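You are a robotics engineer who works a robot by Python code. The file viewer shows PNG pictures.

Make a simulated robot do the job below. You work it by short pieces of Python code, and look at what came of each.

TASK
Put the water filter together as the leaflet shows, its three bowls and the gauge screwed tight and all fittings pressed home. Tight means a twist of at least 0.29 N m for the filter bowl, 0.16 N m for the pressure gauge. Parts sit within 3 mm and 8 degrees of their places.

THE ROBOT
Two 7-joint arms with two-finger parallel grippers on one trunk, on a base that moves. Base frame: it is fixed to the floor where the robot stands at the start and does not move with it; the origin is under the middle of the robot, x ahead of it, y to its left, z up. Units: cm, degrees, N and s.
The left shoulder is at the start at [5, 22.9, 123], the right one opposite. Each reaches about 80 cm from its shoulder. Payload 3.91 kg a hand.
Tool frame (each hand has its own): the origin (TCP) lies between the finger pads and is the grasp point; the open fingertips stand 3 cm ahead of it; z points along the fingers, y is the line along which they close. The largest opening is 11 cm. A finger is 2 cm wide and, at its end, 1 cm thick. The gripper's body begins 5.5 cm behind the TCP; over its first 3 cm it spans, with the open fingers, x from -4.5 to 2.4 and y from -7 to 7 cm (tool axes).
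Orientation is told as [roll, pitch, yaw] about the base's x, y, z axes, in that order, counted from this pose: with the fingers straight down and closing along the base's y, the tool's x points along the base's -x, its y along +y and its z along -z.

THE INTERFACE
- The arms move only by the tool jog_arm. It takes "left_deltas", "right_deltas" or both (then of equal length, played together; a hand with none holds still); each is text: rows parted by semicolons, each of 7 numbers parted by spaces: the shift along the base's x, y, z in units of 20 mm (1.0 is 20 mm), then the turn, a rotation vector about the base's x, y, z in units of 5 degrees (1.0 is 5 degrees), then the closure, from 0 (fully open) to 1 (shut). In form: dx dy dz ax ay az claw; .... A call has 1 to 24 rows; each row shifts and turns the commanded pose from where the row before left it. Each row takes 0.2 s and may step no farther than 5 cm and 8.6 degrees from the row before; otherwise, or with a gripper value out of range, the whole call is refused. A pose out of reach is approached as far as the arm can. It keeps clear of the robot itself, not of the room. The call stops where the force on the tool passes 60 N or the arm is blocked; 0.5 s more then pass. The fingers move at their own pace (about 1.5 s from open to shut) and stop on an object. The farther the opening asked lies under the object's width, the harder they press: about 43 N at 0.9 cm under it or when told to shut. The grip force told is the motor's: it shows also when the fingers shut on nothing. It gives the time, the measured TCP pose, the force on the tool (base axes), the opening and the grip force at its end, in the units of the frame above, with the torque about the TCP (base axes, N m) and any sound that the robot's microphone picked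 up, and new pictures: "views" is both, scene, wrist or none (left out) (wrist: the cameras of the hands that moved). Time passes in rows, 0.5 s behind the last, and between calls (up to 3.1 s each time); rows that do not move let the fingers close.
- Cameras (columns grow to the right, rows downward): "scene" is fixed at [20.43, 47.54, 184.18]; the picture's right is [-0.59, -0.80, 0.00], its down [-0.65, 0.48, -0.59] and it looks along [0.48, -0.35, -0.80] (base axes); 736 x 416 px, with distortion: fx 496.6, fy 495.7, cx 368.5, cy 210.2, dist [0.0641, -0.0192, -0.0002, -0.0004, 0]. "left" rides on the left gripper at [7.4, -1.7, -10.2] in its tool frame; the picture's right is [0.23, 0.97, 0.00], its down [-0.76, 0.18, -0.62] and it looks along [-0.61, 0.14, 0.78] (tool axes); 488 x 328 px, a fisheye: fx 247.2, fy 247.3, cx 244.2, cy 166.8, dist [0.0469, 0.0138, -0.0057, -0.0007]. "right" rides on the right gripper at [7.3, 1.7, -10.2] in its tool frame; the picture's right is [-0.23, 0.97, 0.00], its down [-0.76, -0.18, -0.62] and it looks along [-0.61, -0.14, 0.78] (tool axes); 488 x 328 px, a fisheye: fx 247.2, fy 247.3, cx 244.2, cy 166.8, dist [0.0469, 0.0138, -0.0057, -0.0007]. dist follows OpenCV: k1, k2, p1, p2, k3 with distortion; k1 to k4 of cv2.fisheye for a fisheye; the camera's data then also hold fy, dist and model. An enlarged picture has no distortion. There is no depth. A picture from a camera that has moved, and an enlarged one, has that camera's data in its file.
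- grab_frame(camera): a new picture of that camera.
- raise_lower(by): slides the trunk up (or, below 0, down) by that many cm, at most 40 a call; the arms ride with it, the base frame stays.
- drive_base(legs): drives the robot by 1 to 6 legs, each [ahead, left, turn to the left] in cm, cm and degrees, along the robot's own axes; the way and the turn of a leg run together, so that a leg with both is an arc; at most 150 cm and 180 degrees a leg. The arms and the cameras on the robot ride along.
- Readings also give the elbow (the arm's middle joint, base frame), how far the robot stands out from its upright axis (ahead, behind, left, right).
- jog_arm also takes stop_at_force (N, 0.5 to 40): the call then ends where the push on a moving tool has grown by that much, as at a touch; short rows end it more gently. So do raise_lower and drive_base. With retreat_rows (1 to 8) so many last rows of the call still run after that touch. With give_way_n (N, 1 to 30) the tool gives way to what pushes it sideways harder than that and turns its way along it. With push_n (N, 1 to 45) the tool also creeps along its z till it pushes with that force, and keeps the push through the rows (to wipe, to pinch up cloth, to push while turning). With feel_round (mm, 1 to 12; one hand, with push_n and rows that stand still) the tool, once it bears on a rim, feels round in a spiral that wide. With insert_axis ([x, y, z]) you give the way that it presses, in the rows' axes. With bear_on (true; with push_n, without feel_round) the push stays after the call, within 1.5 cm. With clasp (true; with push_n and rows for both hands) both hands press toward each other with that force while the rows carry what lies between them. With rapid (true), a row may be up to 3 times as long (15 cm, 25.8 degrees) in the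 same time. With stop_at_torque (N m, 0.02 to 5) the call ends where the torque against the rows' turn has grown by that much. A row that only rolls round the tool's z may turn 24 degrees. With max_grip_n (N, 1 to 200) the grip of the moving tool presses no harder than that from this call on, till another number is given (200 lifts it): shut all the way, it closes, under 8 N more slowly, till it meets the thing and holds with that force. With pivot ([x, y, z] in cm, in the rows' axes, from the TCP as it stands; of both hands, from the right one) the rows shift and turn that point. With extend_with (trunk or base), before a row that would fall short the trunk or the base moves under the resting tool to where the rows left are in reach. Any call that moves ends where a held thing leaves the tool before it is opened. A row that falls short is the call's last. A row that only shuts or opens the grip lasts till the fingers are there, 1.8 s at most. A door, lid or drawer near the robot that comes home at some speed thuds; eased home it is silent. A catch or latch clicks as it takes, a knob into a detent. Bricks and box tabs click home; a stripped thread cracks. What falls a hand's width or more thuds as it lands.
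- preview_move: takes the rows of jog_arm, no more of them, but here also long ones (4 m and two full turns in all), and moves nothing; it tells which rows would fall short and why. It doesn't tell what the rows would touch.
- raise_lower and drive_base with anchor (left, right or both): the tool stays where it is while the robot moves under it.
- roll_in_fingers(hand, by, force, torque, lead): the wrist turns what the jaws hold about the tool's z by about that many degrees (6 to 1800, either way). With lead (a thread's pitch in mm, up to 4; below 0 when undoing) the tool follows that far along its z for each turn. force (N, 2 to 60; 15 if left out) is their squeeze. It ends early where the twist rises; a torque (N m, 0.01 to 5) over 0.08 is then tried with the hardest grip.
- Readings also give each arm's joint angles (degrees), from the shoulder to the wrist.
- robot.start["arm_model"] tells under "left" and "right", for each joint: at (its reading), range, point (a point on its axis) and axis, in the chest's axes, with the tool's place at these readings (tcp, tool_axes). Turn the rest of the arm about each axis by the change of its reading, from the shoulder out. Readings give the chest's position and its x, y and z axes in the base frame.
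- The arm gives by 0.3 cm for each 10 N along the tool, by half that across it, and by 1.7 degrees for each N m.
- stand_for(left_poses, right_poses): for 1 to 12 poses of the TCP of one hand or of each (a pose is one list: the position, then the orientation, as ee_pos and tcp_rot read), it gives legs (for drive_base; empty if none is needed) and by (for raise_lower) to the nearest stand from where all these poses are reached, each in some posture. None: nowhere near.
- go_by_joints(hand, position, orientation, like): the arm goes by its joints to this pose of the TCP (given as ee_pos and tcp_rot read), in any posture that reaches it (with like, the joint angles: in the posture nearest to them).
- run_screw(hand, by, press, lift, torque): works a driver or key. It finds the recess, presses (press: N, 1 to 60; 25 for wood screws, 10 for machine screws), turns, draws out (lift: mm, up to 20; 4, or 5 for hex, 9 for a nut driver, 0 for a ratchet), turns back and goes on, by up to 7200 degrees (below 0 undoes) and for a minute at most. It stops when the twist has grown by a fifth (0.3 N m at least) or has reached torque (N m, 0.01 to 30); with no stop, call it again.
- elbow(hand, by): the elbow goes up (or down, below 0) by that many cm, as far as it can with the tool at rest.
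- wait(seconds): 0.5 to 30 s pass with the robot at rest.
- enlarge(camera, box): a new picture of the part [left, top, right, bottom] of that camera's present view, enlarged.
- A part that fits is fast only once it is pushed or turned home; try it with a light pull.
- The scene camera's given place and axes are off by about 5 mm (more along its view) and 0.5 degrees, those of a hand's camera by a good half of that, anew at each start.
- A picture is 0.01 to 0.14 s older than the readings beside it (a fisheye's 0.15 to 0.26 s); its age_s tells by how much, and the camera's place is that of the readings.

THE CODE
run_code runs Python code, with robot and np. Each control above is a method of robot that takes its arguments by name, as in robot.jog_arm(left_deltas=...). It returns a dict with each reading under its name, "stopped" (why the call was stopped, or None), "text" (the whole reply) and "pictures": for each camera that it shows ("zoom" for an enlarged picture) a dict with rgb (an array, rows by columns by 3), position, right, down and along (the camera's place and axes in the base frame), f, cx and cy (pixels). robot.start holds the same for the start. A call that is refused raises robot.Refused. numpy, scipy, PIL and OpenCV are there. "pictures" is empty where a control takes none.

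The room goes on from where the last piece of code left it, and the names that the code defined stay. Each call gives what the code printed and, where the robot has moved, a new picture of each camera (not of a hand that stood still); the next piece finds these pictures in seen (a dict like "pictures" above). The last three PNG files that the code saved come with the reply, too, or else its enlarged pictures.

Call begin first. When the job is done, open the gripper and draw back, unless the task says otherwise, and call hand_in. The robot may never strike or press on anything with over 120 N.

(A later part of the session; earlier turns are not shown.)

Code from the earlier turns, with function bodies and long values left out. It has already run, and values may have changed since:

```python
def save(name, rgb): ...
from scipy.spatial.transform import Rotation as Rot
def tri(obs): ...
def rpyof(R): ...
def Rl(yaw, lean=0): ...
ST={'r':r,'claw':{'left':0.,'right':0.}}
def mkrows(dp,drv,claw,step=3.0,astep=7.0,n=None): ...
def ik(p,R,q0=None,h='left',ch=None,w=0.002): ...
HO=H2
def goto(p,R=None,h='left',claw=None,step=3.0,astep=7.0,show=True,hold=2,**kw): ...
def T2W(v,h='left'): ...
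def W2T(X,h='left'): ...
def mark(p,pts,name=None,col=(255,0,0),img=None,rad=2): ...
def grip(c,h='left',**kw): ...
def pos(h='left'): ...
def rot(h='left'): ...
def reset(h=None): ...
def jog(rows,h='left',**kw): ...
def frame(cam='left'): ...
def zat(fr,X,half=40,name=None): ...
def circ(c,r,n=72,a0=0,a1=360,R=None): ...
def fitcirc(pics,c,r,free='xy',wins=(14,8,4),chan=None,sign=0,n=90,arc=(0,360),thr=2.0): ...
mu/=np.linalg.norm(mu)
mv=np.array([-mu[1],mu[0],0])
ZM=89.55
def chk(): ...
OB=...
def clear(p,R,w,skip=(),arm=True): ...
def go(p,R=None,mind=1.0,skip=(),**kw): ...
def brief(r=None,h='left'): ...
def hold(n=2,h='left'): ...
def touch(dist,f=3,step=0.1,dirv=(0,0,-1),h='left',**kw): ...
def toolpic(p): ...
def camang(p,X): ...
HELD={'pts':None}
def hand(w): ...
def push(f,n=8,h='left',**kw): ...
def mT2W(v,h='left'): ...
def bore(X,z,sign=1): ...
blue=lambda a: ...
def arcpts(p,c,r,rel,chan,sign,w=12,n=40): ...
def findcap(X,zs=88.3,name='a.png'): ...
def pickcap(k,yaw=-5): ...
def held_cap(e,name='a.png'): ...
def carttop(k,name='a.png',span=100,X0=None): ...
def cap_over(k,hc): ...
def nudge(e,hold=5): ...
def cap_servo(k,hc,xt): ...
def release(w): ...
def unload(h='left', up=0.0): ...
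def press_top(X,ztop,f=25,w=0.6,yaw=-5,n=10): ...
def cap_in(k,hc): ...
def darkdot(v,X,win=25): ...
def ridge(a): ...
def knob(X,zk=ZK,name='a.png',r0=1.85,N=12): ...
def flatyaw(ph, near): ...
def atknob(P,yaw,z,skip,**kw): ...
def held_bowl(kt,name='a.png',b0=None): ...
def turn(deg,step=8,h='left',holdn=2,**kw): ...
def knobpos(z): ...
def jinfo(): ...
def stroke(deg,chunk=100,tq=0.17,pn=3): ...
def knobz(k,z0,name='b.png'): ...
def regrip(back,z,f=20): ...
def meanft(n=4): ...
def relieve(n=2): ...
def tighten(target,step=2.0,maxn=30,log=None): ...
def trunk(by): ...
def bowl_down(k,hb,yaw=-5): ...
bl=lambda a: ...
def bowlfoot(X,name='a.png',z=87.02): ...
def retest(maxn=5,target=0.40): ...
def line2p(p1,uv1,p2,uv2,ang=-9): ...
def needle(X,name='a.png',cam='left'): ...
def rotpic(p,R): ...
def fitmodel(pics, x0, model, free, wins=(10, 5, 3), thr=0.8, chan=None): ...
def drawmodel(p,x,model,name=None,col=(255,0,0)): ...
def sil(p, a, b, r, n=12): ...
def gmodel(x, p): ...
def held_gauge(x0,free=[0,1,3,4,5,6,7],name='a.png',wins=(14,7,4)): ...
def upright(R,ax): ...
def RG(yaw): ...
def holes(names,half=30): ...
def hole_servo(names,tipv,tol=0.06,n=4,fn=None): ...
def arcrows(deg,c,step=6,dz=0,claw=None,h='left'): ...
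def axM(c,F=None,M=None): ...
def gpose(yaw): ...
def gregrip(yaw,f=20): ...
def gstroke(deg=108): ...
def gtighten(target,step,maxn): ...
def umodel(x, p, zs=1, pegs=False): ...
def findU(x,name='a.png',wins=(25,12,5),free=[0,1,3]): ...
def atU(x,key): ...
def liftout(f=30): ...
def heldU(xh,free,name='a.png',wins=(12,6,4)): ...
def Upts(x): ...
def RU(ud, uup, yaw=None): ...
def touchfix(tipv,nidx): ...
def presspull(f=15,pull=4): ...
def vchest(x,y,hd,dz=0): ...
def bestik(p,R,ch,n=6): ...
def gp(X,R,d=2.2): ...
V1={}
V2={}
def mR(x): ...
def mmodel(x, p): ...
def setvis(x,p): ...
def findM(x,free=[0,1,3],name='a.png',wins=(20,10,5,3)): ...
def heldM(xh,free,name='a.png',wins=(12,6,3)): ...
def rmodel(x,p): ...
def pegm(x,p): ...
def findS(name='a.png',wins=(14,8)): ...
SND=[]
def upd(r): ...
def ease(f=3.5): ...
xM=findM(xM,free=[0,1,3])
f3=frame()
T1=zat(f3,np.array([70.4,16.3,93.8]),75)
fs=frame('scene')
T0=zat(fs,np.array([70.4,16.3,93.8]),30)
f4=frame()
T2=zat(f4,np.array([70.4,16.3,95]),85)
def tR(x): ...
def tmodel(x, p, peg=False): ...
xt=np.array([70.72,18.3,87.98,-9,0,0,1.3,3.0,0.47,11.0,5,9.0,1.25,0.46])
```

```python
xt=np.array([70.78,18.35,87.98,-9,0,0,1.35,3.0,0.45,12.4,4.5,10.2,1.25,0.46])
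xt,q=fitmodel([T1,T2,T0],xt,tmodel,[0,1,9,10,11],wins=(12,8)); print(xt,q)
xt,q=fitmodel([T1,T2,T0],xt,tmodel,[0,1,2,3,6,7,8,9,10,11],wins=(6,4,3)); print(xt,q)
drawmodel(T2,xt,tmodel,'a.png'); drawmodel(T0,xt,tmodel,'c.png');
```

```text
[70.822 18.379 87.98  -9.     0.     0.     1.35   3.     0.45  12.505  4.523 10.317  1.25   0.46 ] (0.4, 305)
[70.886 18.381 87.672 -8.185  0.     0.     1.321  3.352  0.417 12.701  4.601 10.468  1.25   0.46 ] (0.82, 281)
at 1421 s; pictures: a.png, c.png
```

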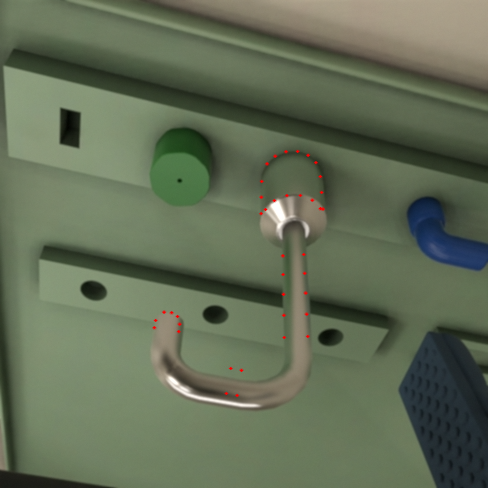

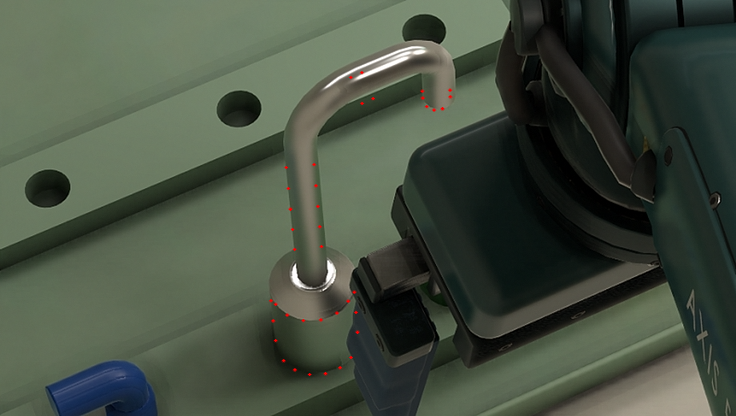

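```python
xt[2]=87.98; xt[7]=3.0; xt[9]=12.8; xt[11]=10.2; xt[3]=-9
xt,q=fitmodel([T1,T2],xt,tmodel,[0,1,3,6,7,8,9,10,11],wins=(6,4,3)); print(xt,q); drawmodel(T2,xt,tmodel,'a.png')
def tapspheres(x):
    R=tR(x); L=[(0,0,z,1.4) for z in(0.5,1.5,2.5)]+[(0,0,z,0.5) for z in np.arange(3.5,x[9]+0.1,0.5)]+[(0,-y,x[9],0.5) for y in np.arange(0,x[10]+0.2,0.5)]+[(0,-x[10],z,0.5) for z in np.arange(x[11],x[9],0.4)]
    L=np.array(L,float); return x[:3]+L[:,:3]@R.T,L[:,3]
for k in('tap','tap2','tap3'): OB.pop(k)
SPH={'tap':tapspheres(xt)}
_clear0=clear
def clear(p,R,w,skip=(),arm=True):
    out=_clear0(p,R,w,skip,arm); res=[a for a in out if a[0]!='ik']; ikk=[a for a in out if a[0]=='ik']
    for k,P in hand(w).items():
        W=np.array(p)+P@R.T
        for n,(C,r) in SPH.items():
            if n in skip: continue
            res.append((k+'-'+n,round(float((np.linalg.norm(W[:,None]-C[None],axis=2)-r).min()),1)))
        if k in('cam','body','motor','wrist'):
            onM=(np.abs((W-np.r_[HO['g'][:2],0])@mu)<20)&((W-np.r_[HO['g'][:2],0])@mv>-3.5)&((W-np.r_[HO['g'][:2],0])@mv<13)
            res.append((k+'-floor',round(float((W[:,2]-np.where(onM,ZM,np.where(W[:,1]>3,88.1,86.3))).min()),1)))
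    return sorted(res,key=lambda a:a[1])[:3]+ikk
G=np.array([69.96,13.45,87.98])
def gpose(c,R,L): 
    d=R[:,2].copy(); d[2]=0; d/=np.linalg.norm(d)
    return np.array(c,float)+[0,0,0.3+np.sin(np.radians(L))]+0.45*d-3*R[:,2]
for L in(32,36,40,44):
    for yaw in(-9,20,50,81):
        R=Rl(yaw,L); p=gpose(G,R,L); print(L,yaw,clear(p,R,3.6,skip=('green',)),clear(p+[0,0,1.8],R,2.5,skip=('green',))[0],ik(p,R)[0].round(0))
    for yaw in(-95,-70,-50):
        R=Rl(yaw,L); p=gpose(np.r_[HO['green'][:2],ZM],R,L); print('  put',L,yaw,clear(p,R,3.6),ik(p,R)[0].round(0))
```

```text
[70.885 18.39  87.98  -6.228  0.     0.     1.34   3.006  0.409 12.666  4.606 10.008  1.25   0.46 ] (0.84, 202)
32 -9 [('motor-tap', 0.1), ('fing-tap', 0.6), ('body-tap', 1.7)] ('motor-tap', 0.1) [ 59. 101. -94. 106.  60. -28.  42.]
32 20 [('motor-tap', 0.3), ('fing-tap', 0.6), ('body-tap', 2.1)] ('motor-tap', 0.3) [ 56.  95. -88. 110.  43. -50.  86.]
32 50 [('motor-tap', 0.3), ('fing-tap', 1.7), ('body-tap', 2.2)] ('motor-tap', 0.3) [ 53.  86. -80. 106.  46. -73. 110.]
32 81 [('motor-tap', 0.2), ('body-tap', 2.1), ('fing-tap', 2.7)] ('motor-tap', 0.2) [ 56.  76. -77.  94.  55. -90. 129.]
  put 32 -95 [('fing-s0', 1.4), ('fing-c0', 2.0), ('motor-c0', 3.4)] [ 52.  78. -70.  92. 112. -58. -69.]
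  put 32 -70 [('fing-s0', 0.4), ('fing-c0', 1.0), ('motor-c0', 2.6)] [ 54.  84. -77. 104.  99. -41. -34.]
  put 32 -50 [('fing-s0', -0.3), ('fing-c0', 0.3), ('motor-c0', 1.5)] [ 54.  86. -79. 113.  73. -37.   7.]
36 -9 [('fing-tap', 0.6), ('motor-tap', 0.8), ('body-tap', 2.3)] ('motor-tap', 0.7) [  65.  102. -101.  107.   50.  -24.   50.]
36 20 [('fing-tap', 0.6), ('motor-tap', 0.9), ('body-tap', 2.7)] ('motor-tap', 0.9) [ 56.  96. -91. 112.  35. -50.  92.]
36 50 [('motor-tap', 1.0), ('fing-tap', 1.7), ('body-tap', 2.8)] ('motor-tap', 1.0) [ 51.  85. -80. 107.  41. -75. 113.]
36 81 [('motor-tap', 0.8), ('body-tap', 2.7), ('fing-tap', 2.7)] ('motor-tap', 0.8) [ 55.  75. -77.  94.  51. -93. 131.]
  put 36 -95 [('fing-s0', 1.4), ('fing-c0', 2.0), ('cam-tap', 2.8)] [ 49.  78. -68.  91. 118. -56. -74.]
  put 36 -70 [('fing-s0', 0.5), ('fing-c0', 1.1), ('motor-c0', 3.2)] [ 52.  85. -77. 104. 105. -36. -40.]
  put 36 -50 [('fing-s0', -0.3), ('fing-c0', 0.3), ('motor-c0', 2.2)] [ 53.  87. -81. 113.  72. -30.   8.]
40 -9 [('fing-tap', 0.7), ('motor-tap', 1.4), ('body-tap', 2.8)] ('motor-tap', 1.4) [  77.  104. -113.  108.   39.  -23.   57.]
40 20 [('fing-tap', 0.6), ('motor-tap', 1.6), ('body-tap', 3.3)] ('fing-tap', 1.2) [ 56.  96. -93. 114.  26. -50.  99.]
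40 50 [('motor-tap', 1.6), ('fing-tap', 1.8), ('body-tap', 3.4)] ('motor-tap', 1.6) [ 50.  84. -80. 109.  36. -77. 117.]
40 81 [('motor-tap', 1.5), ('fing-tap', 2.8), ('body-tap', 3.3)] ('motor-tap', 1.5) [ 54.  73. -77.  94.  48. -96. 133.]
  put 40 -95 [('fing-s0', 1.5), ('fing-c0', 2.1), ('cam-tap', 2.7)] [ 46.  79. -66.  89. 124. -56. -80.]
  put 40 -70 [('fing-s0', 0.5), ('fing-c0', 1.1), ('motor-c0', 3.9)] [ 51.  86. -78. 104. 113. -31. -48.]
  put 40 -50 [('fing-s0', -0.2), ('fing-c0', 0.4), ('motor-c0', 2.8)] [ 52.  89. -82. 114.  70. -24.   9.]
44 -9 [('fing-tap', 0.7), ('motor-tap', 2.1), ('cam-floor', 2.4)] ('fing-tap', 1.4) [  99.  109. -132.  109.   35.  -24.   54.]
44 20 [('fing-tap', 0.7), ('motor-tap', 2.2), ('cam-floor', 2.4)] ('fing-tap', 1.3) [ 55.  95. -94. 115.  18. -52. 106.]
44 50 [('fing-tap', 1.8), ('motor-tap', 2.3), ('body-tap', 4.0)] ('fing-tap', 2.0) [ 49.  83. -80. 109.  31. -80. 120.]
44 81 [('motor-tap', 2.1), ('cam-floor', 2.8), ('fing-tap', 2.8)] ('motor-tap', 2.1) [ 54.  71. -78.  94.  44. -99. 134.]
  put 44 -95 [('fing-s0', 1.5), ('fing-c0', 2.1), ('cam-tap', 3.1)] [ 43.  78. -64.  87. 130. -56. -85.]
  put 44 -70 [('fing-s0', 0.6), ('fing-c0', 1.2), ('cam-floor', 4.0)] [ 48.  87. -78. 103. 123. -28. -59.]
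  put 44 -50 [('fing-s0', -0.2), ('fing-c0', 0.4), ('motor-c0', 3.4)] [ 51.  90. -84. 114.  67. -17.  11.]
at 1421 s; pictures: a.png
```

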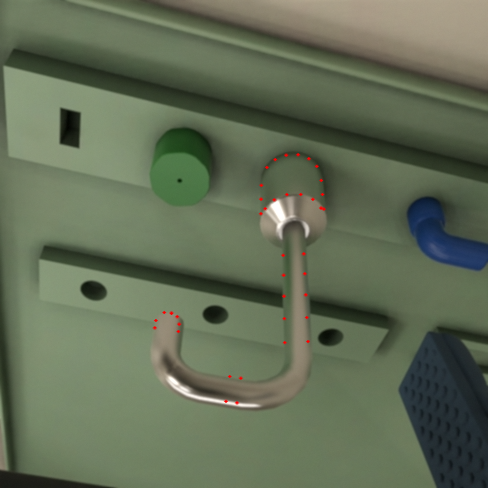

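```python
def gmodel(x,p,peg=False):
    # foot centre, tilt x,y, r, h, peg length, peg r
    R=Rot.from_euler('xy',x[3:5],degrees=True).as_matrix(); W=lambda z:x[:3]+R@np.array([0,0,z]); a=camang(p,x[:3])
    L=[circ(W(0.03),x[5]-0.02,20,a-65,a+65,R=R),circ(W(x[6]),x[5]-0.02,40,R=R),circ(W(x[6]),0.1,10,R=R)]+sil(p,W(0.2),W(x[6]-0.2),x[5],8)
    if peg: L+=sil(p,W(-x[7]+0.45),W(-x[7]+0.08),x[8],6)+[circ(W(-x[7]),x[8]-0.03,10,a-50,a+50,R=R)]
    return L
xg=np.array([69.96,13.45,87.98,0,0,1.25,1.92,1.25,0.38])
xg,q=fitmodel([V1['g'],V2['g']],xg,gmodel,[0,1,2,5,6],wins=(10,6,4)); print(xg,q); drawmodel(V2['g'],xg,gmodel,'b.png')
Rg=Rl(50,40); Tg=gpose(xg[:3],Rg,40); print(Tg)
go(np.array([61,9,103.]),Rl(20,25),claw=1-3.8/11,mind=2,show=False)
go(Tg-9*Rg[:,2],Rg,mind=2,show=False)
go(Tg-4*Rg[:,2],Rg,mind=1.5,skip=('green',),step=1.5,hold=6)
def findG(x,name='a.png',wins=(20,10,5)):
    v=zat(frame(),x[:3]+[0,0,1.0],40); x2,q=fitmodel([v],x,gmodel,[0,1],wins=wins); x3,q3=fitmodel([v],x2,gmodel,[0,1,2],wins=(5,3)); print('cap',x2[:3],q,x3[:3],q3); drawmodel(v,x2,gmodel,name); return x2
xg2=findG(xg)
```

```text
[69.956 13.457 87.859  0.     0.     1.283  2.028  1.25   0.38 ] (0.81, 171)
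[69.006 12.324 91.1  ]
t 1425.7 p [67.3, 10.38, 94.14] rot [0.1, -40.0, 49.9] F [-0.1, 0.6, 0.3] M [-0.02, 0.01, 0.01] w 3.77 g 0.0  
cap [69.999 13.459 87.859] (0.73, 88) [70.025 13.493 87.835] (0.86, 87)
at 1426 s; pictures: scene, left, b.png, a.png
```

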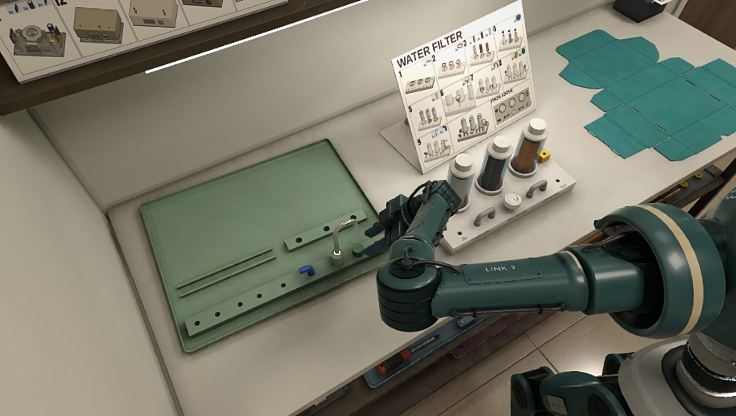

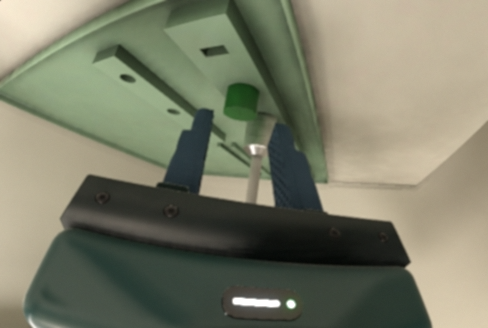

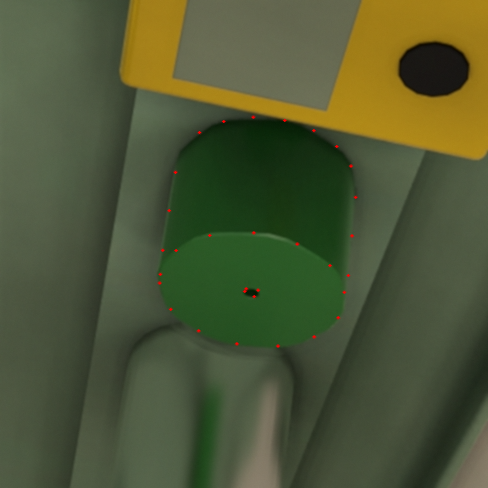

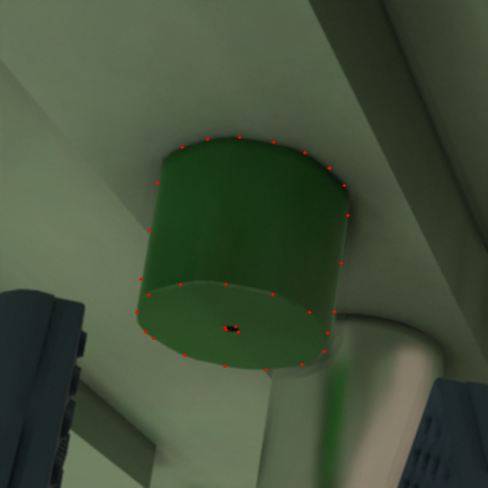

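```python
Tg=gpose(np.r_[(xg2[:2]+xg[:2])/2,87.97],Rg,40)
goto(Tg-0.8*Rg[:,2],Rg,step=0.6,hold=2,stop_at_force=3)
goto(Tg,Rg,step=0.25,hold=6,stop_at_force=3)
for i in range(3):
    xg2=findG(xg2); c=W2T(xg2[:3]); print('in tool',c)
    if abs(c[1])<0.06: break
    nudge(rot()[:,1]*c[1]*0.8)
fs=frame('scene'); v=zat(fs,np.array([69.5,13,93.8]),32); save('b.png',v['rgb'])
```

```text
t 1427.5 p [68.71, 11.81, 91.65] rot [0.2, -40.0, 49.9] F [-0.5, -0.5, 0.0] M [0.01, -0.03, 0.01] w 3.77 g 0.1  
t 1429.7 p [69.12, 12.47, 91.07] rot [0.2, -40.0, 49.9] F [1.1, 0.4, -0.4] M [-0.01, 0.01, -0.02] w 3.77 g 0.1  
cap [70.055 13.673 87.859] (0.41, 87) [69.961 13.523 87.943] (0.8, 85)
in tool [0.867 0.086 3.598]
cap [69.955 13.595 87.859] (0.68, 87) [69.928 13.552 87.878] (0.76, 84)
in tool [0.999 0.071 3.528]
cap [70.042 13.641 87.859] (0.56, 88) [69.95 13.49 87.92] (0.78, 86)
in tool [ 0.946 -0.009  3.573]
at 1432 s; pictures: scene, left, a.png, b.png
```

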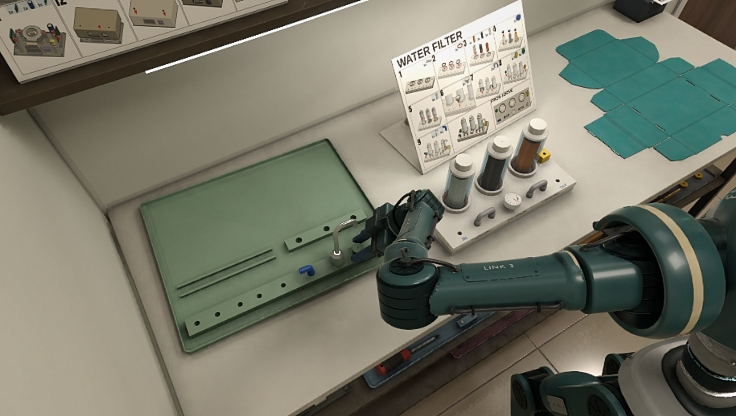

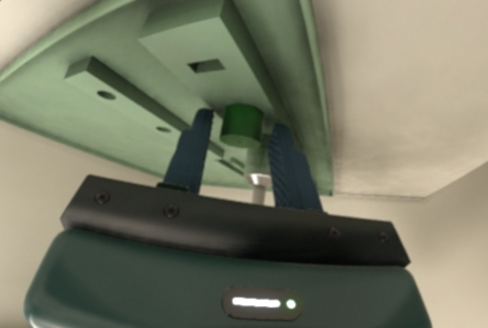

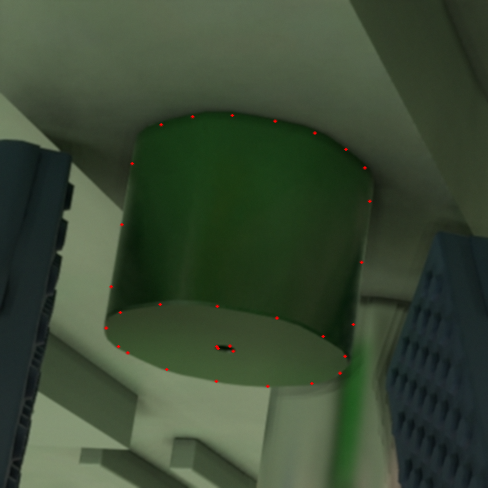

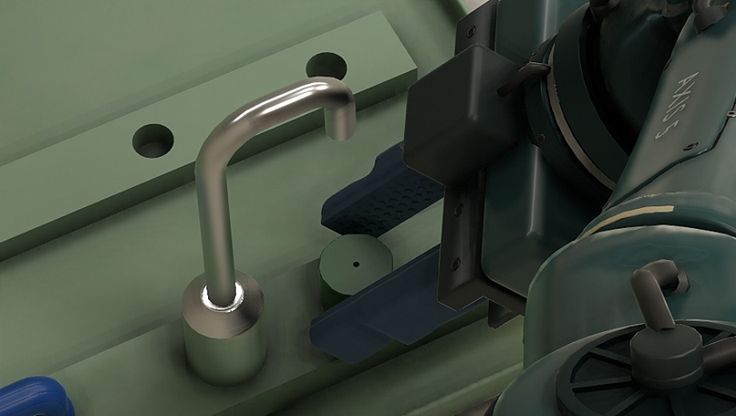

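```python
Rp=rot(); xh=xg.copy(); xh[:3]=np.array([69.955,13.48,87.91])-pos(); OB.pop('green')
grip(1.0,max_grip_n=30); hold(2); brief()
r=goto(pos()+[0,0,2.0],None,step=0.2,hold=0,stop_at_force=7)
if r['stopped']: raise RuntimeError('stuck')
goto(pos()-4*rot()[:,2],None,step=1,hold=5,stop_at_force=5)
def heldG(xh,free,name='a.png',wins=(12,6,3),peg=True):
    v=zat(frame(),T2W(Rp.T@(xh[:3]+[0,0,0.4])),42); tv=rotpic(toolpic(v),Rp.T); m=lambda x,p:gmodel(x,p,peg)
    x,q=fitmodel([tv],xh,m,free,wins=wins); print('cap in hand',x,q); drawmodel(tv,x,m,name); return x
xh0=xh.copy(); print(xh0)
xh1=heldG(xh0,[0,1,2,7,8]); xh2=heldG(xh1,[0,1,2,3,4,7,8],name='b.png')
```

```text
t 1433.5 p [69.11, 12.56, 91.23] rot [-0.1, -40.1, 49.9] F [1.7, -1.6, -0.1] M [-0.06, -0.06, -0.02] w 2.4 g 25.6  
t 1434.0 p [69.11, 12.56, 91.22] rot [-0.1, -40.1, 49.9] F [2.3, -1.4, -0.3] M [-0.03, -0.11, -0.03] w 2.4 g 25.6  
t 1436.5 p [69.07, 12.45, 93.22] rot [0.0, -40.0, 49.9] F [-0.1, 0.6, 0.5] M [0.01, 0.03, -0.01] w 2.4 g 25.5  
t 1439.2 p [67.41, 10.52, 96.29] rot [0.0, -40.0, 49.9] F [-0.6, 0.4, 0.4] M [0.0, -0.01, 0.01] w 2.4 g 26.0  
[ 0.927  1.04  -3.294  0.     0.     1.283  2.028  1.25   0.38 ]
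cap in hand [ 0.887  1.13  -3.294  0.     0.     1.283  2.028  1.242  0.374] (0.93, 101)
cap in hand [ 0.857  1.09  -3.28  -0.503  0.166  1.283  2.028  1.226  0.371] (0.91, 103)
at 1439 s; pictures: scene, left, a.png, b.png
```

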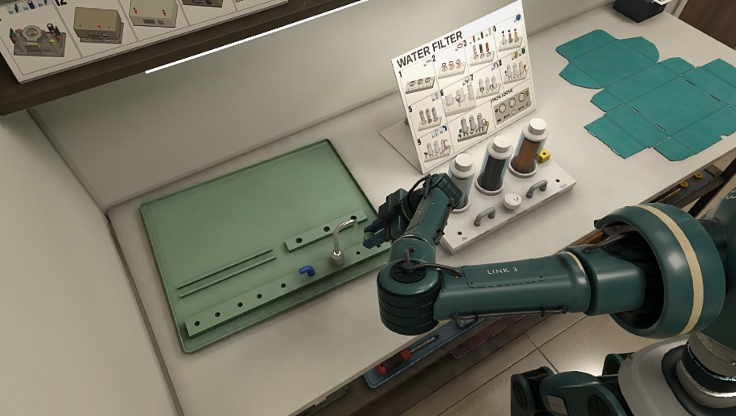

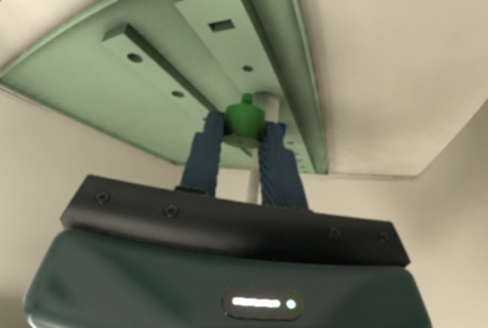

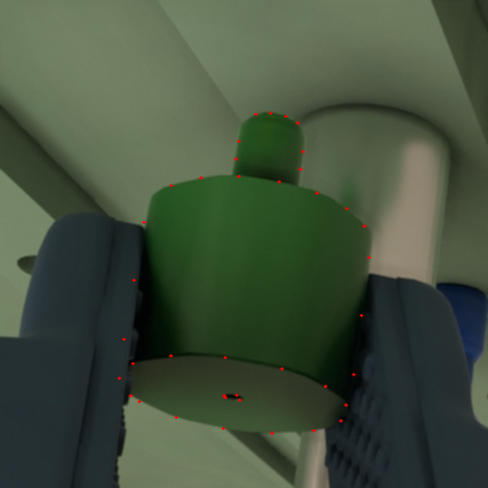

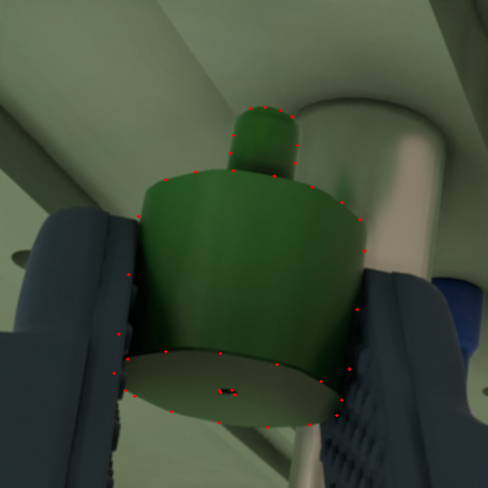

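```python
xh=(xh1+xh2)/2; xh[3:5]=0
gup=Rp.T@np.array([0,0,1.]); gfoot=Rp.T@xh[:3]; gtip=gfoot-1.27*gup
HELD['pts']=np.vstack([circ(gfoot+gup*z,1.28,8,R=Rp.T) for z in(0,2)]+[gtip])
Rput=Rot.from_euler('z',-95-rpyof(Rp)[2],degrees=True).as_matrix()@Rp; print(rpyof(Rput),Rput@gup,gtip)
Hg=np.r_[HO['green'][:2],ZM]
Pg=lambda h:np.r_[Hg[:2],ZM+h]-Rput@gtip
path=[((65,5,103),Rl(40,25)),((64,1,106),Rl(-10,20)),((65,0,107),Rl(-60,20)),((68,-2,106),Rl(-95,25)),(Pg(8)+[0,1,0],Rl(-95,33)),(Pg(4),Rput)]
q=None
for p,R in path:
    q,e,pts=ik(p,R,q0=q); print(np.round(p,1),q.round(0),round(e,2),clear(np.array(p,float),R,2.4))
for h in(3,2,1,0,-1.27): print(h,clear(Pg(h),Rput,2.4))
```

```text
[  0.084 -40.    -95.   ] [0. 0. 1.] [1.848 0.04  4.398]
[ 65   5 103] [ 65.  91. -71. 124.  62. -89. 100.] 0.0 [('fing-tap', 7.2), ('held-tap', 7.7), ('body-c0', 8.5)]
[ 64   1 106] [ 68.  97. -68. 126.  78. -75.  47.] 0.0 [('fing-c0', 8.4), ('body-c0', 9.8), ('held-c0', 9.8)]
[ 65   0 107] [ 71.  96. -69. 115.  98. -72. -16.] 0.0 [('fing-c0', 7.5), ('held-c0', 8.2), ('motor-c0', 11.6)]
[ 68  -2 106] [ 70.  85. -68.  98. 110. -78. -59.] 0.0 [('held-c0', 5.7), ('fing-c0', 5.9), ('cam-tap', 9.2)]
[ 68.2  -4.4 102.1] [ 65.  84. -71.  96. 116. -67. -65.] 0.0 [('held-c0', 3.1), ('fing-c0', 3.1), ('cam-tap', 5.6)]
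[68.2 -5.4 98.1] [ 58.  82. -74.  93. 125. -59. -75.] 0.0 [('held-c0', 1.9), ('fing-c0', 1.9), ('cam-tap', 2.8)]
3 [('held-c0', 1.9), ('fing-c0', 1.9), ('cam-tap', 2.5)]
2 [('held-c0', 1.9), ('fing-c0', 1.9), ('held-s0', 1.9)]
1 [('held-s0', 1.4), ('held-c0', 1.9), ('fing-c0', 1.9)]
0 [('held-s0', 1.3), ('fing-s0', 1.7), ('held-c0', 1.9)]
-1.27 [('held-s0', 1.3), ('fing-s0', 1.3), ('held-c0', 1.9)]
at 1439 s; pictures: none, as the robot has not moved
```

```python
for p,R in path[:-1]: go(np.array(p,float),R,mind=2.0,show=False)
hold(5); GV=[]
def findH(n,r,z=None,half=28,name='a.png',wins=(25,10,4)):
    X=np.r_[HO[n][:2],ZM+0.03 if z is None else z]; v=zat(frame(),X,half); x,q=fitcirc([v],X,r,'xy',sign=1,wins=wins,n=40); print(n,x[:2],x[:2]-X[:2],q); mark(v,circ(x[:3],r,16),name,rad=1); return x[:3],v
X,v=findH('green',0.42); GV.append(v)
go(Pg(4),Rput,mind=1.5,hold=6,step=1.5); X,v=findH('green',0.42,name='b.png'); GV.append(v)
go(Pg(1.5),Rput,mind=1.2,hold=6,step=0.7,stop_at_force=4); X,v=findH('green',0.42,name='c.png'); GV.append(v)
print(fitcirc(GV,X,0.42,'xyzr',sign=1,wins=(10,5,3),n=40)); print(X-T2W(gtip))
```

```text
green [68.043 -6.82 ] [-0.067  0.038] (1.0, 40)
t 1450.3 p [68.07, -5.44, 98.18] rot [-0.1, -40.1, -95.1] F [1.3, 1.1, -0.5] M [-0.01, -0.02, 0.01] w 2.4 g 26.0  
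green [68.195 -6.868] [ 0.085 -0.01 ] (1.0, 40)
t 1452.7 p [68.15, -5.64, 95.55] rot [0.0, -40.1, -95.1] F [0.0, 0.3, -0.3] M [-0.01, 0.0, 0.0] w 2.4 g 25.7  
green [68.16  -6.761] [0.05  0.097] (0.95, 40)
(array([68.206, -7.275, 89.243,  0.436]), (0.75, 79))
[ 0.061  0.156 -1.451]
at 1453 s; pictures: scene, left, a.png, b.png, c.png
```

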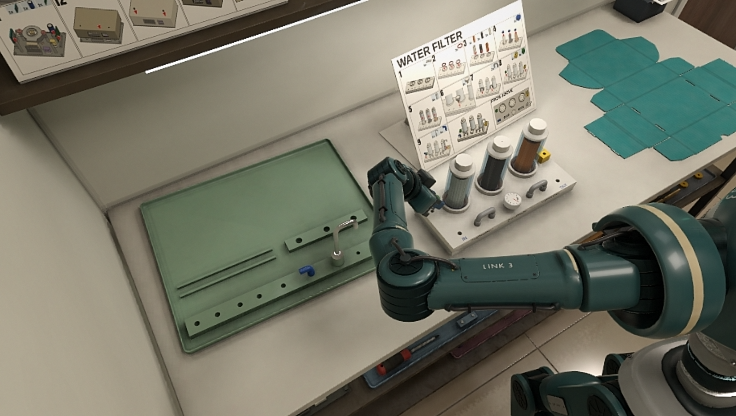

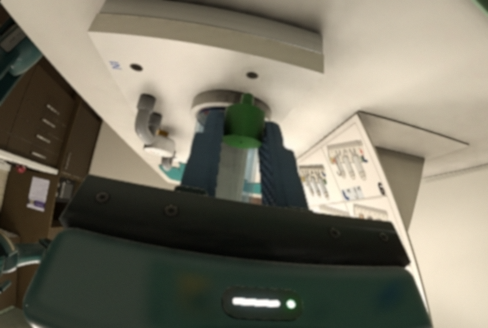

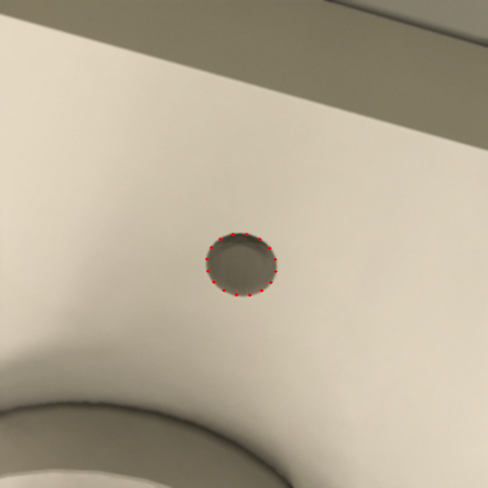

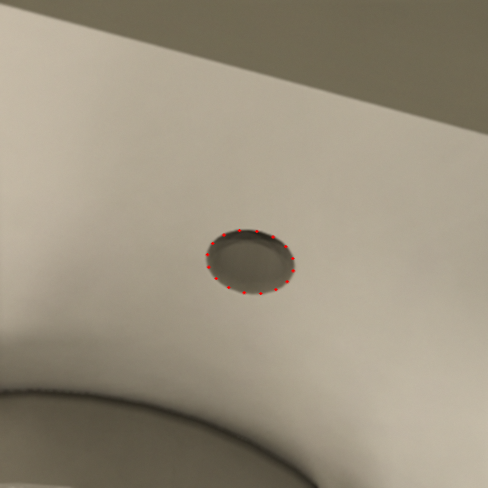

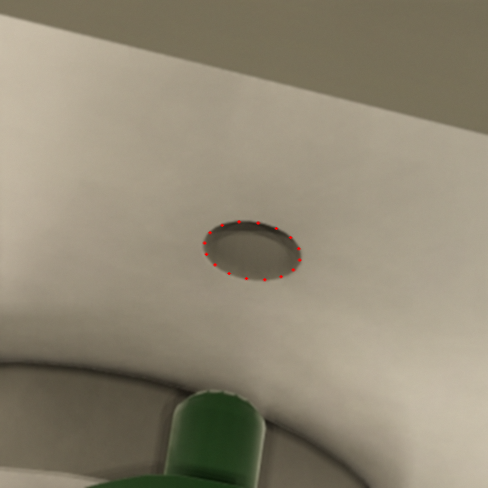

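```python
Hg=np.array([68.13,-6.85,ZM])
goto(Pg(0.6),Rput,step=0.4,hold=6,stop_at_force=4)
for i in range(3):
    X,v=findH('green',0.42,wins=(20,8,4)); e=X-T2W(gtip); e2=Hg-T2W(gtip); print(e,e2)
    ee=(e@mv)*mv+(0.3*e@mu+0.7*e2@mu)*mu
    if np.linalg.norm(ee)<0.06: break
    nudge(ee*0.75)
r=touch(2.2,f=4,step=0.1,max_grip_n=43); print(mT2W(gfoot)-[0,0,ZM]); v=zat(frame(),Hg+[0,0,0.8],45); save('b.png',v['rgb'])
```

```text
t 1454.7 p [68.36, -5.42, 94.83] rot [0.0, -40.1, -95.1] F [0.2, 0.2, 0.2] M [0.02, 0.01, 0.0] w 2.4 g 25.9  
green [68.14  -6.733] [0.029 0.125] (1.0, 40)
[-0.019  0.125 -0.601] [-0.028  0.009 -0.631]
   SOUND 1459.5 heard: snap
t 1459.5 p [68.22, -5.54, 92.83] rot [-0.1, -40.2, -95.2] F [-2.0, -2.3, -0.5] M [-0.11, -0.08, 0.0] w 2.39 g 41.7 STOP: stopped in row 21 (left hand): the force on the tool changed by as much as was asked; the commanded pose now lies on the row's line, as far along as t ['heard: snap']
[68.126 -6.96  -0.002]
at 1459 s; pictures: scene, left, a.png, b.png
```

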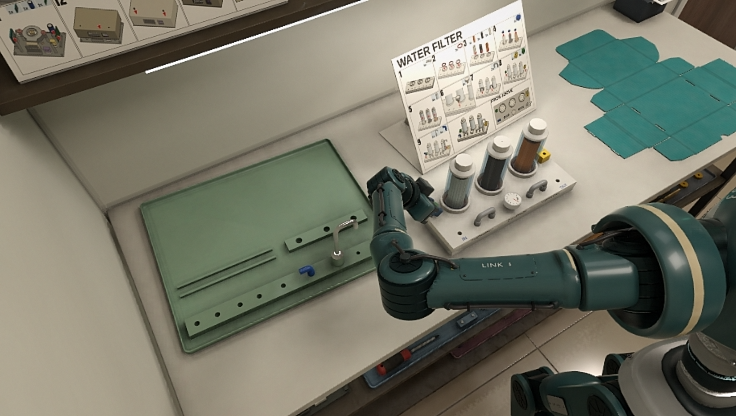

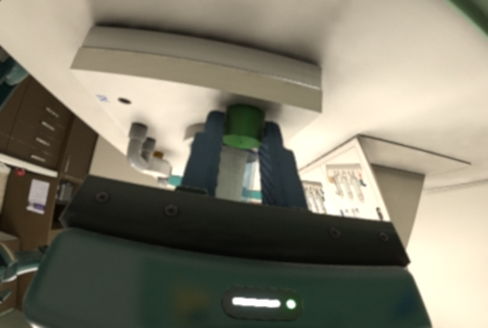

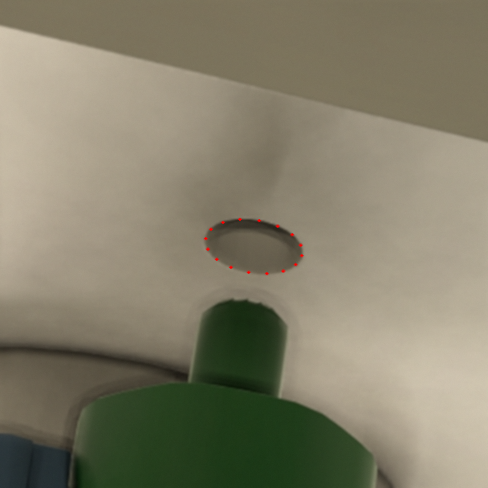

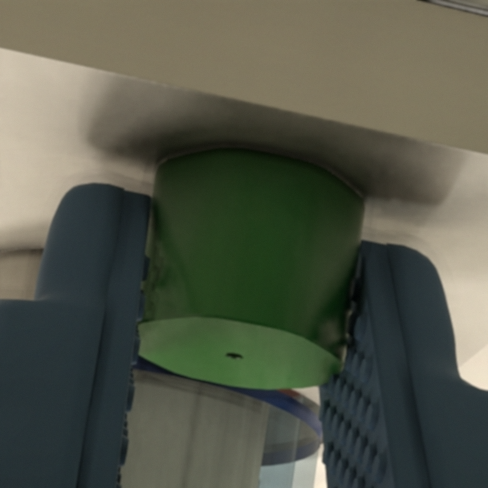

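```python
r=push(10,n=8,insert_axis=[0,0,-1]); ease(); release(4.0); reset()
goto(pos()+[0,0,4.5],None,step=0.8,hold=5,stop_at_force=4)
OB['greenM']=(68.12,-6.87,1.35,91.6)
v=zat(frame(),Hg+[0,0,1],40); save('a.png',v['rgb']); X,v=findH('IN',0.52,name='b.png'); print(SND)
```

```text
t 1461.3 p [68.22, -5.52, 92.82] rot [-0.1, -40.4, -95.2] F [-3.9, -2.6, 10.2] M [-0.08, 0.16, -0.02] w 2.39 g 42.1  
t 1463.1 p [68.23, -5.52, 92.82] rot [-0.1, -40.2, -95.2] F [-3.8, -3.0, 3.6] M [-0.11, 0.03, -0.03] w 2.38 g 41.6  
t 1464.3 p [68.24, -5.48, 92.84] rot [0.2, -40.3, -95.2] F [0.3, -0.4, -0.3] M [0.02, -0.02, 0.01] w 3.95 g 0.1  
t 1467.6 p [68.29, -5.45, 97.13] rot [0.2, -40.3, -95.2] F [-0.4, -0.4, -0.5] M [0.03, 0.02, 0.03] w 3.95 g 0.1  
IN [59.603 -7.862] [-0.009 -0.142] (1.0, 40)
[(1459.5, 'heard: snap')]
at 1468 s; pictures: scene, left, a.png, b.png
```

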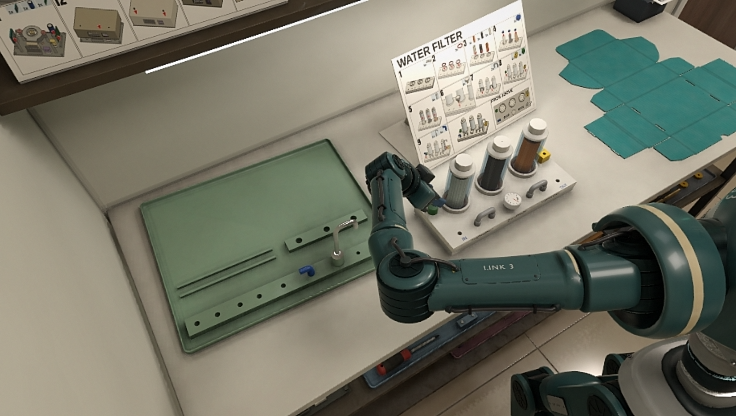

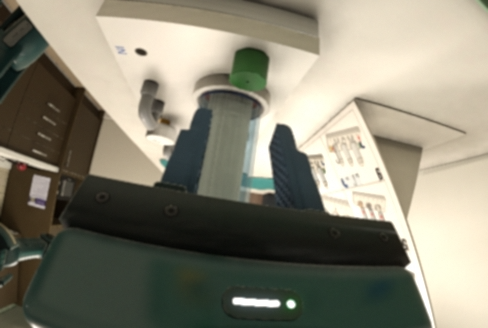

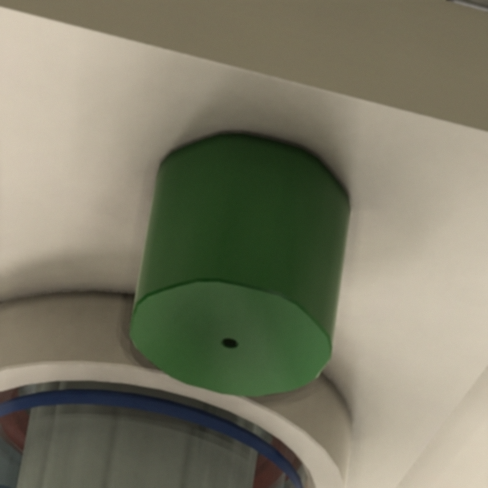

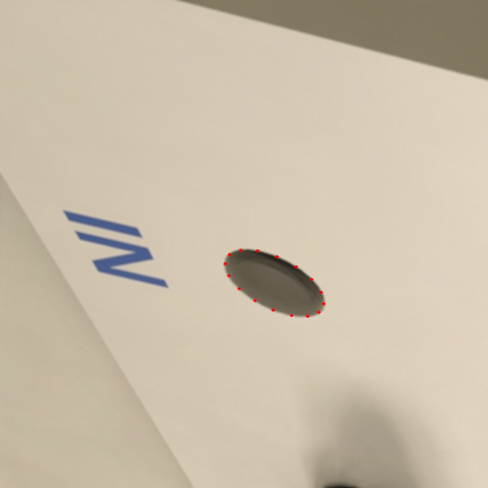

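```python
Rt=Rl(-99,10); Tt=xt[:3]+tR(xt)@np.array([0,-0.35,11.8])
Rt2=Rl(-95,10); Tt2=np.r_[HO['OUT'][:2],ZM]+0.35*mu+[0,0,11.8]
q=None
for p,R in [(Tt+[0,0,6],Rt),(Tt,Rt),(Tt+[0,0,5],Rt),((58,10,106),Rl(-95,10)),((52,-2,106),Rl(-95,10)),((51,-15,106),Rl(-95,10)),((50,-30,106),Rl(-95,10)),((52,-38,106),Rt2),(Tt2+[0,0,4],Rt2),(Tt2,Rt2)]:
    q,e,pts=ik(p,R,q0=q); print(np.round(p,1),q.round(0),round(e,2),clear(np.array(p,float),R,2.4,skip=('tap',)))
go(Pg(8)+[0,1,0],Rl(-95,33),mind=2,show=False)
go(np.array([68,-2,106.]),Rl(-95,25),mind=2,show=False)
go(np.array([70,6,108.]),Rl(-97,15),mind=2,show=False)
go(Tt+[0,0,7],Rt,mind=2,hold=6,claw=1-3.5/11); jinfo()
T3=zat(frame(),xt[:3]+[0,-1.5,8],85); drawmodel(T3,xt,tmodel,'a.png');
```

```text
[ 70.8  18.  105.8] [ 59.  91. -57.  75. 100. -92. -89.] 0.0 [('fore-shelf', 11.0), ('wrist-shelf', 11.7), ('fing-elbow', 13.3)]
[70.8 18.  99.8] [ 53.  90. -62.  74. 103. -82. -91.] 0.0 [('fing-elbow', 8.3), ('fore-shelf', 11.0), ('wrist-shelf', 11.7)]
[ 70.8  18.  104.8] [ 58.  91. -58.  75. 100. -90. -90.] 0.0 [('fore-shelf', 11.0), ('wrist-shelf', 11.7), ('fing-elbow', 12.4)]
[ 58  10 106] [ 60. 112. -66. 116. 107. -77. -65.] 0.0 [('motor-c0', 18.9), ('fing-c0', 19.3), ('fing-greenM', 19.6)]
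[ 52  -2 106] [ 61. 103. -61. 137. 101. -78. -35.] 0.0 [('body-c0', 12.6), ('fing-c0', 12.7), ('motor-c0', 13.6)]
[ 51 -15 106] [ 69.  71. -64. 137.  91. -90.  -5.] 0.0 [('body-c0', 9.8), ('fing-Ub', 10.1), ('fing-c0', 10.3)]
[ 50 -30 106] [ 76.  37. -71. 121.  83. -94.  12.] 0.0 [('fing-c2', 9.9), ('fing-Ua', 10.0), ('body-c2', 10.2)]
[ 52 -38 106] [ 78.  23. -74. 104.  81. -94.   8.] 0.0 [('fing-c2', 8.0), ('body-c2', 8.1), ('fing-Ua', 10.9)]
[ 57.  -37.9 105.4] [ 78.  25. -74.  96.  81. -92.  -1.] 0.0 [('fing-c2', 3.4), ('body-c2', 5.9), ('motor-c2', 8.3)]
[ 57.  -37.9 101.4] [ 75.  25. -76.  95.  77. -88.  -2.] 0.0 [('body-c2', 1.9), ('fing-c2', 3.0), ('motor-c2', 5.6)]
t 1472.8 p [70.66, 18.01, 106.58] rot [-0.2, -9.9, -99.1] F [0.5, 0.1, 0.4] M [-0.01, -0.02, -0.02] w 3.46 g 0.1  
[60.6, 90.5, -57.0, 74.9, 99.2, -93.6, -88.7] ["left joints allow a turn about the tool's z of: [80.0, -260.0]"]
at 1473 s; pictures: scene, left, a.png
```

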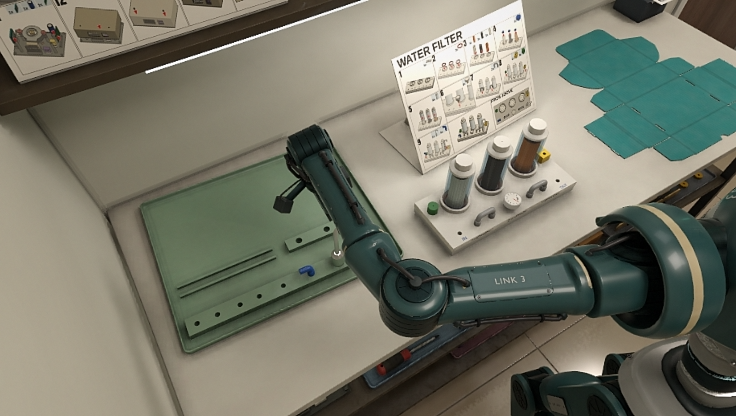

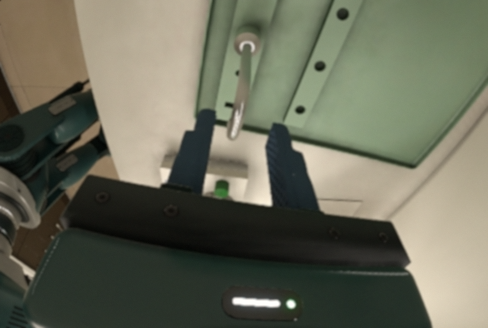

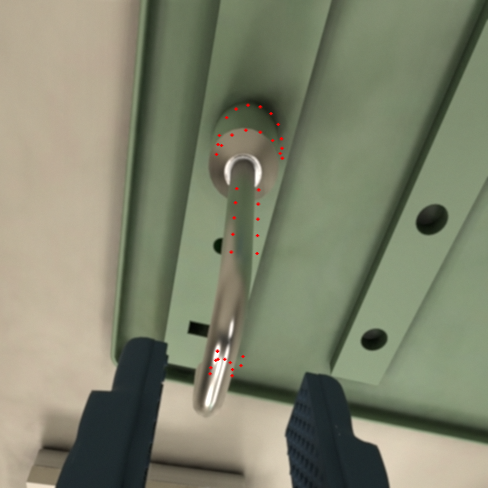

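```python
def tubesil(p,C,r):
    T=np.gradient(C,axis=0); T/=np.linalg.norm(T,axis=1)[:,None]; V=p['position']-C; V/=np.linalg.norm(V,axis=1)[:,None]
    N=np.cross(T,V); N/=np.linalg.norm(N,axis=1)[:,None]; return [C+r*N,C-r*N]
def tmodel2(x,p,side=False):
    R=tR(x); W=lambda *a:x[:3]+R@np.array(a,float); a=camang(p,x[:3])-x[3]; b=x[14]
    L=[circ(W(0,0,0.04),x[6]-0.02,14,a-55,a+55,R=R),circ(W(0,0,x[7]),x[6]-0.02,40,a-145,a+145,R=R)]
    L+=sil(p,W(0,0,x[7]+3.2),W(0,0,x[9]-b-0.3),x[8],16)
    th=np.radians(np.linspace(5,90,10)); C=np.array([W(0,-b+b*np.cos(t),x[9]-b+b*np.sin(t)) for t in th]+[W(0,-y,x[9]) for y in np.linspace(b+0.25,x[10]-1.3,5)])
    if p.get('side'): L+=tubesil(p,C,x[8])+sil(p,W(0,-x[10],x[11]+0.1),W(0,-x[10],x[11]+0.7),x[8],6)
    else: L+=tubesil(p,C[7:],x[8])
    return L
T1['side']=T2['side']=True
xt2=np.r_[xt,1.6]; xt2[3]=-9; xt2[:2]-=[0.1,0.0]; xt2[2]=87.95
xt2,q=fitmodel([T2,T3],xt2,tmodel2,[0,1,3,9,14],wins=(8,5)); xt2,q=fitmodel([T2,T3],xt2,tmodel2,[0,1,3,6,7,8,9,10,14],wins=(5,3,3)); print(xt2,q)
drawmodel(T3,xt2,tmodel2,'a.png'); drawmodel(T2,xt2,tmodel2,'b.png');
```

```text
[70.754 18.384 87.95  -6.788  0.     0.     1.382  3.309  0.375 12.817  4.591 10.008  1.25   0.46   1.539] (0.81, 207)
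at 1473 s; pictures: a.png, b.png
```

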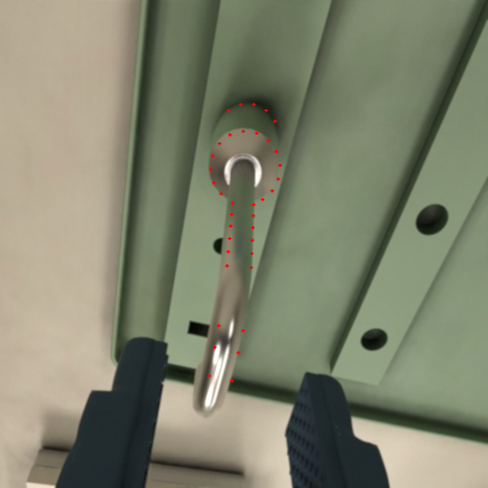

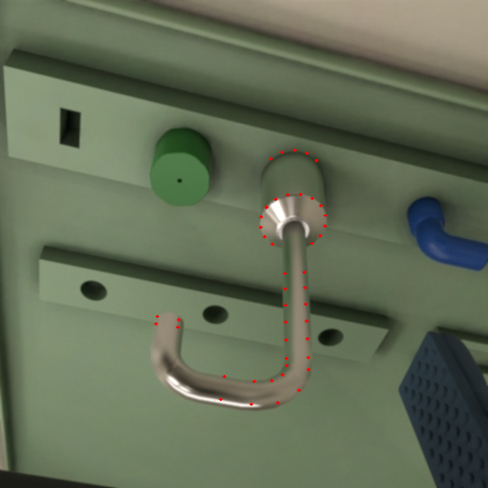

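```python
xt2[3]=-9; xt2[8]=0.42; xt2[9]=12.8
Tt=xt2[:3]+tR(xt2)@np.array([0,-0.35,11.8])
goto(Tt+[0,0,3],Rt,step=1,hold=2,stop_at_force=3)
goto(Tt,Rt,step=0.5,hold=6,stop_at_force=3)
def findT(x,free=[0,1],name='a.png',wins=(8,5,3)):
    v=zat(frame(),x[:3]+[0,-0.5,9],95); x2,q=fitmodel([v],x,tmodel2,free,wins=wins); print('tap',x2[:6],q); drawmodel(v,x2,tmodel2,name); return x2
xt3=findT(xt2); print(W2T(xt3[:3]),W2T(xt3[:3]+[0,0,11]))
```

```text
t 1475.0 p [70.77, 17.82, 102.79] rot [-0.2, -9.9, -99.1] F [-0.5, 0.1, -0.4] M [-0.03, 0.01, -0.01] w 3.46 g 0.1  
t 1477.8 p [70.75, 17.97, 99.79] rot [-0.2, -9.9, -99.1] F [-0.3, -0.3, 0.0] M [-0.01, 0.02, -0.01] w 3.46 g 0.1  
tap [70.717 18.437 87.95  -9.     0.     0.   ] (0.84, 74)
[ 2.466 -0.047 11.566] [ 0.559 -0.053  0.733]
at 1478 s; pictures: scene, left, a.png
```

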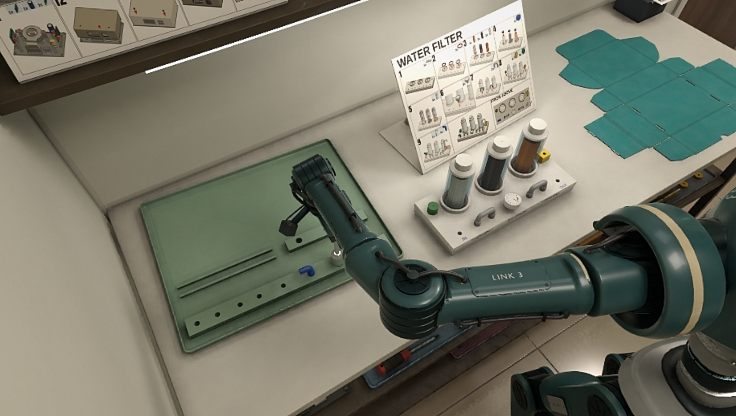

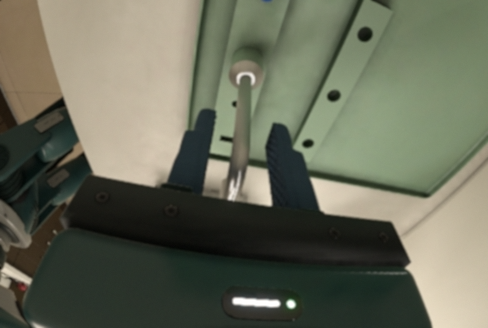

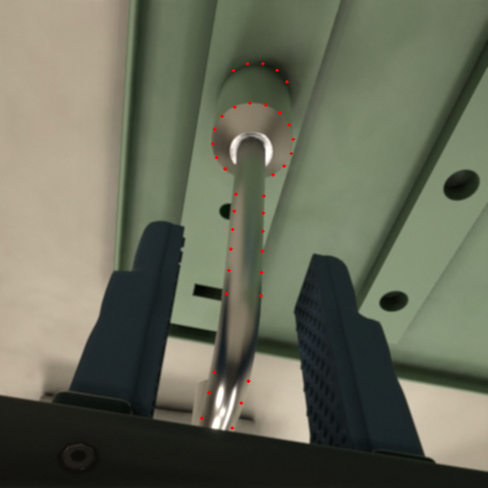

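```python
d_=rot()[:,0].copy(); d_[2]=0; nudge(0.3*d_/np.linalg.norm(d_)-0.04*rot()[:,1],hold=6)
xt3=findT(xt3); print(W2T(xt3[:3]),W2T(xt3[:3]+[0,0,11]))
Rp=rot(); xh=xt3.copy(); xh[:3]-=pos(); SPH.pop('tap')
grip(1.0,max_grip_n=43); hold(2); brief()
r=goto(pos()+[0,0,1.8],None,step=0.2,hold=0,stop_at_force=7)
if r['stopped']: raise RuntimeError('stuck')
goto(pos()+[0,0,2.5],None,step=1,hold=6)
def heldT(xh,free,name='a.png',wins=(10,6,3)):
    v=zat(frame(),T2W(Rp.T@(xh[:3]+[0,0,5])),65); tv=rotpic(toolpic(v),Rp.T); m=lambda x,p:tmodel2(x,p)[:4]
    x,q=fitmodel([tv],xh,m,free,wins=wins); print('tap in hand',x[:6],q); drawmodel(tv,x,m,name); return x
xh0=xh.copy(); print(xh0[:6]); xh1=heldT(xh0,[0,1],name='b.png'); xh2=heldT(xh1,[0,1,4,5])
```

```text
tap [70.659 18.422 87.95  -9.     0.     0.   ] (0.79, 81)
[ 2.112 -0.083 11.668] [ 0.207 -0.094  0.834]
t 1480.3 p [70.8, 18.46, 99.9] rot [-0.3, -9.9, -99.1] F [0.5, 0.0, 1.1] M [0.02, 0.05, -0.03] w 0.94 g 42.7  
t 1480.8 p [70.8, 18.46, 99.9] rot [-0.3, -9.9, -99.1] F [-0.4, 0.3, 0.1] M [-0.02, 0.03, 0.0] w 0.94 g 43.0  
t 1483.0 p [70.71, 18.4, 101.58] rot [-0.2, -9.9, -99.1] F [0.3, 0.7, -1.7] M [0.0, -0.02, 0.02] w 0.94 g 42.8  
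t 1484.9 p [70.79, 18.28, 104.08] rot [-0.2, -9.9, -99.1] F [0.6, 0.2, -0.6] M [0.01, 0.0, -0.03] w 0.94 g 42.6  
[ -0.084   0.074 -11.858  -9.      0.      0.   ]
tap in hand [ -0.022   0.022 -11.858  -9.      0.      0.   ] (0.82, 77)
tap in hand [  0.011   0.001 -11.858  -9.     -0.373  -0.595] (0.94, 83)
at 1485 s; pictures: scene, left, b.png, a.png
```

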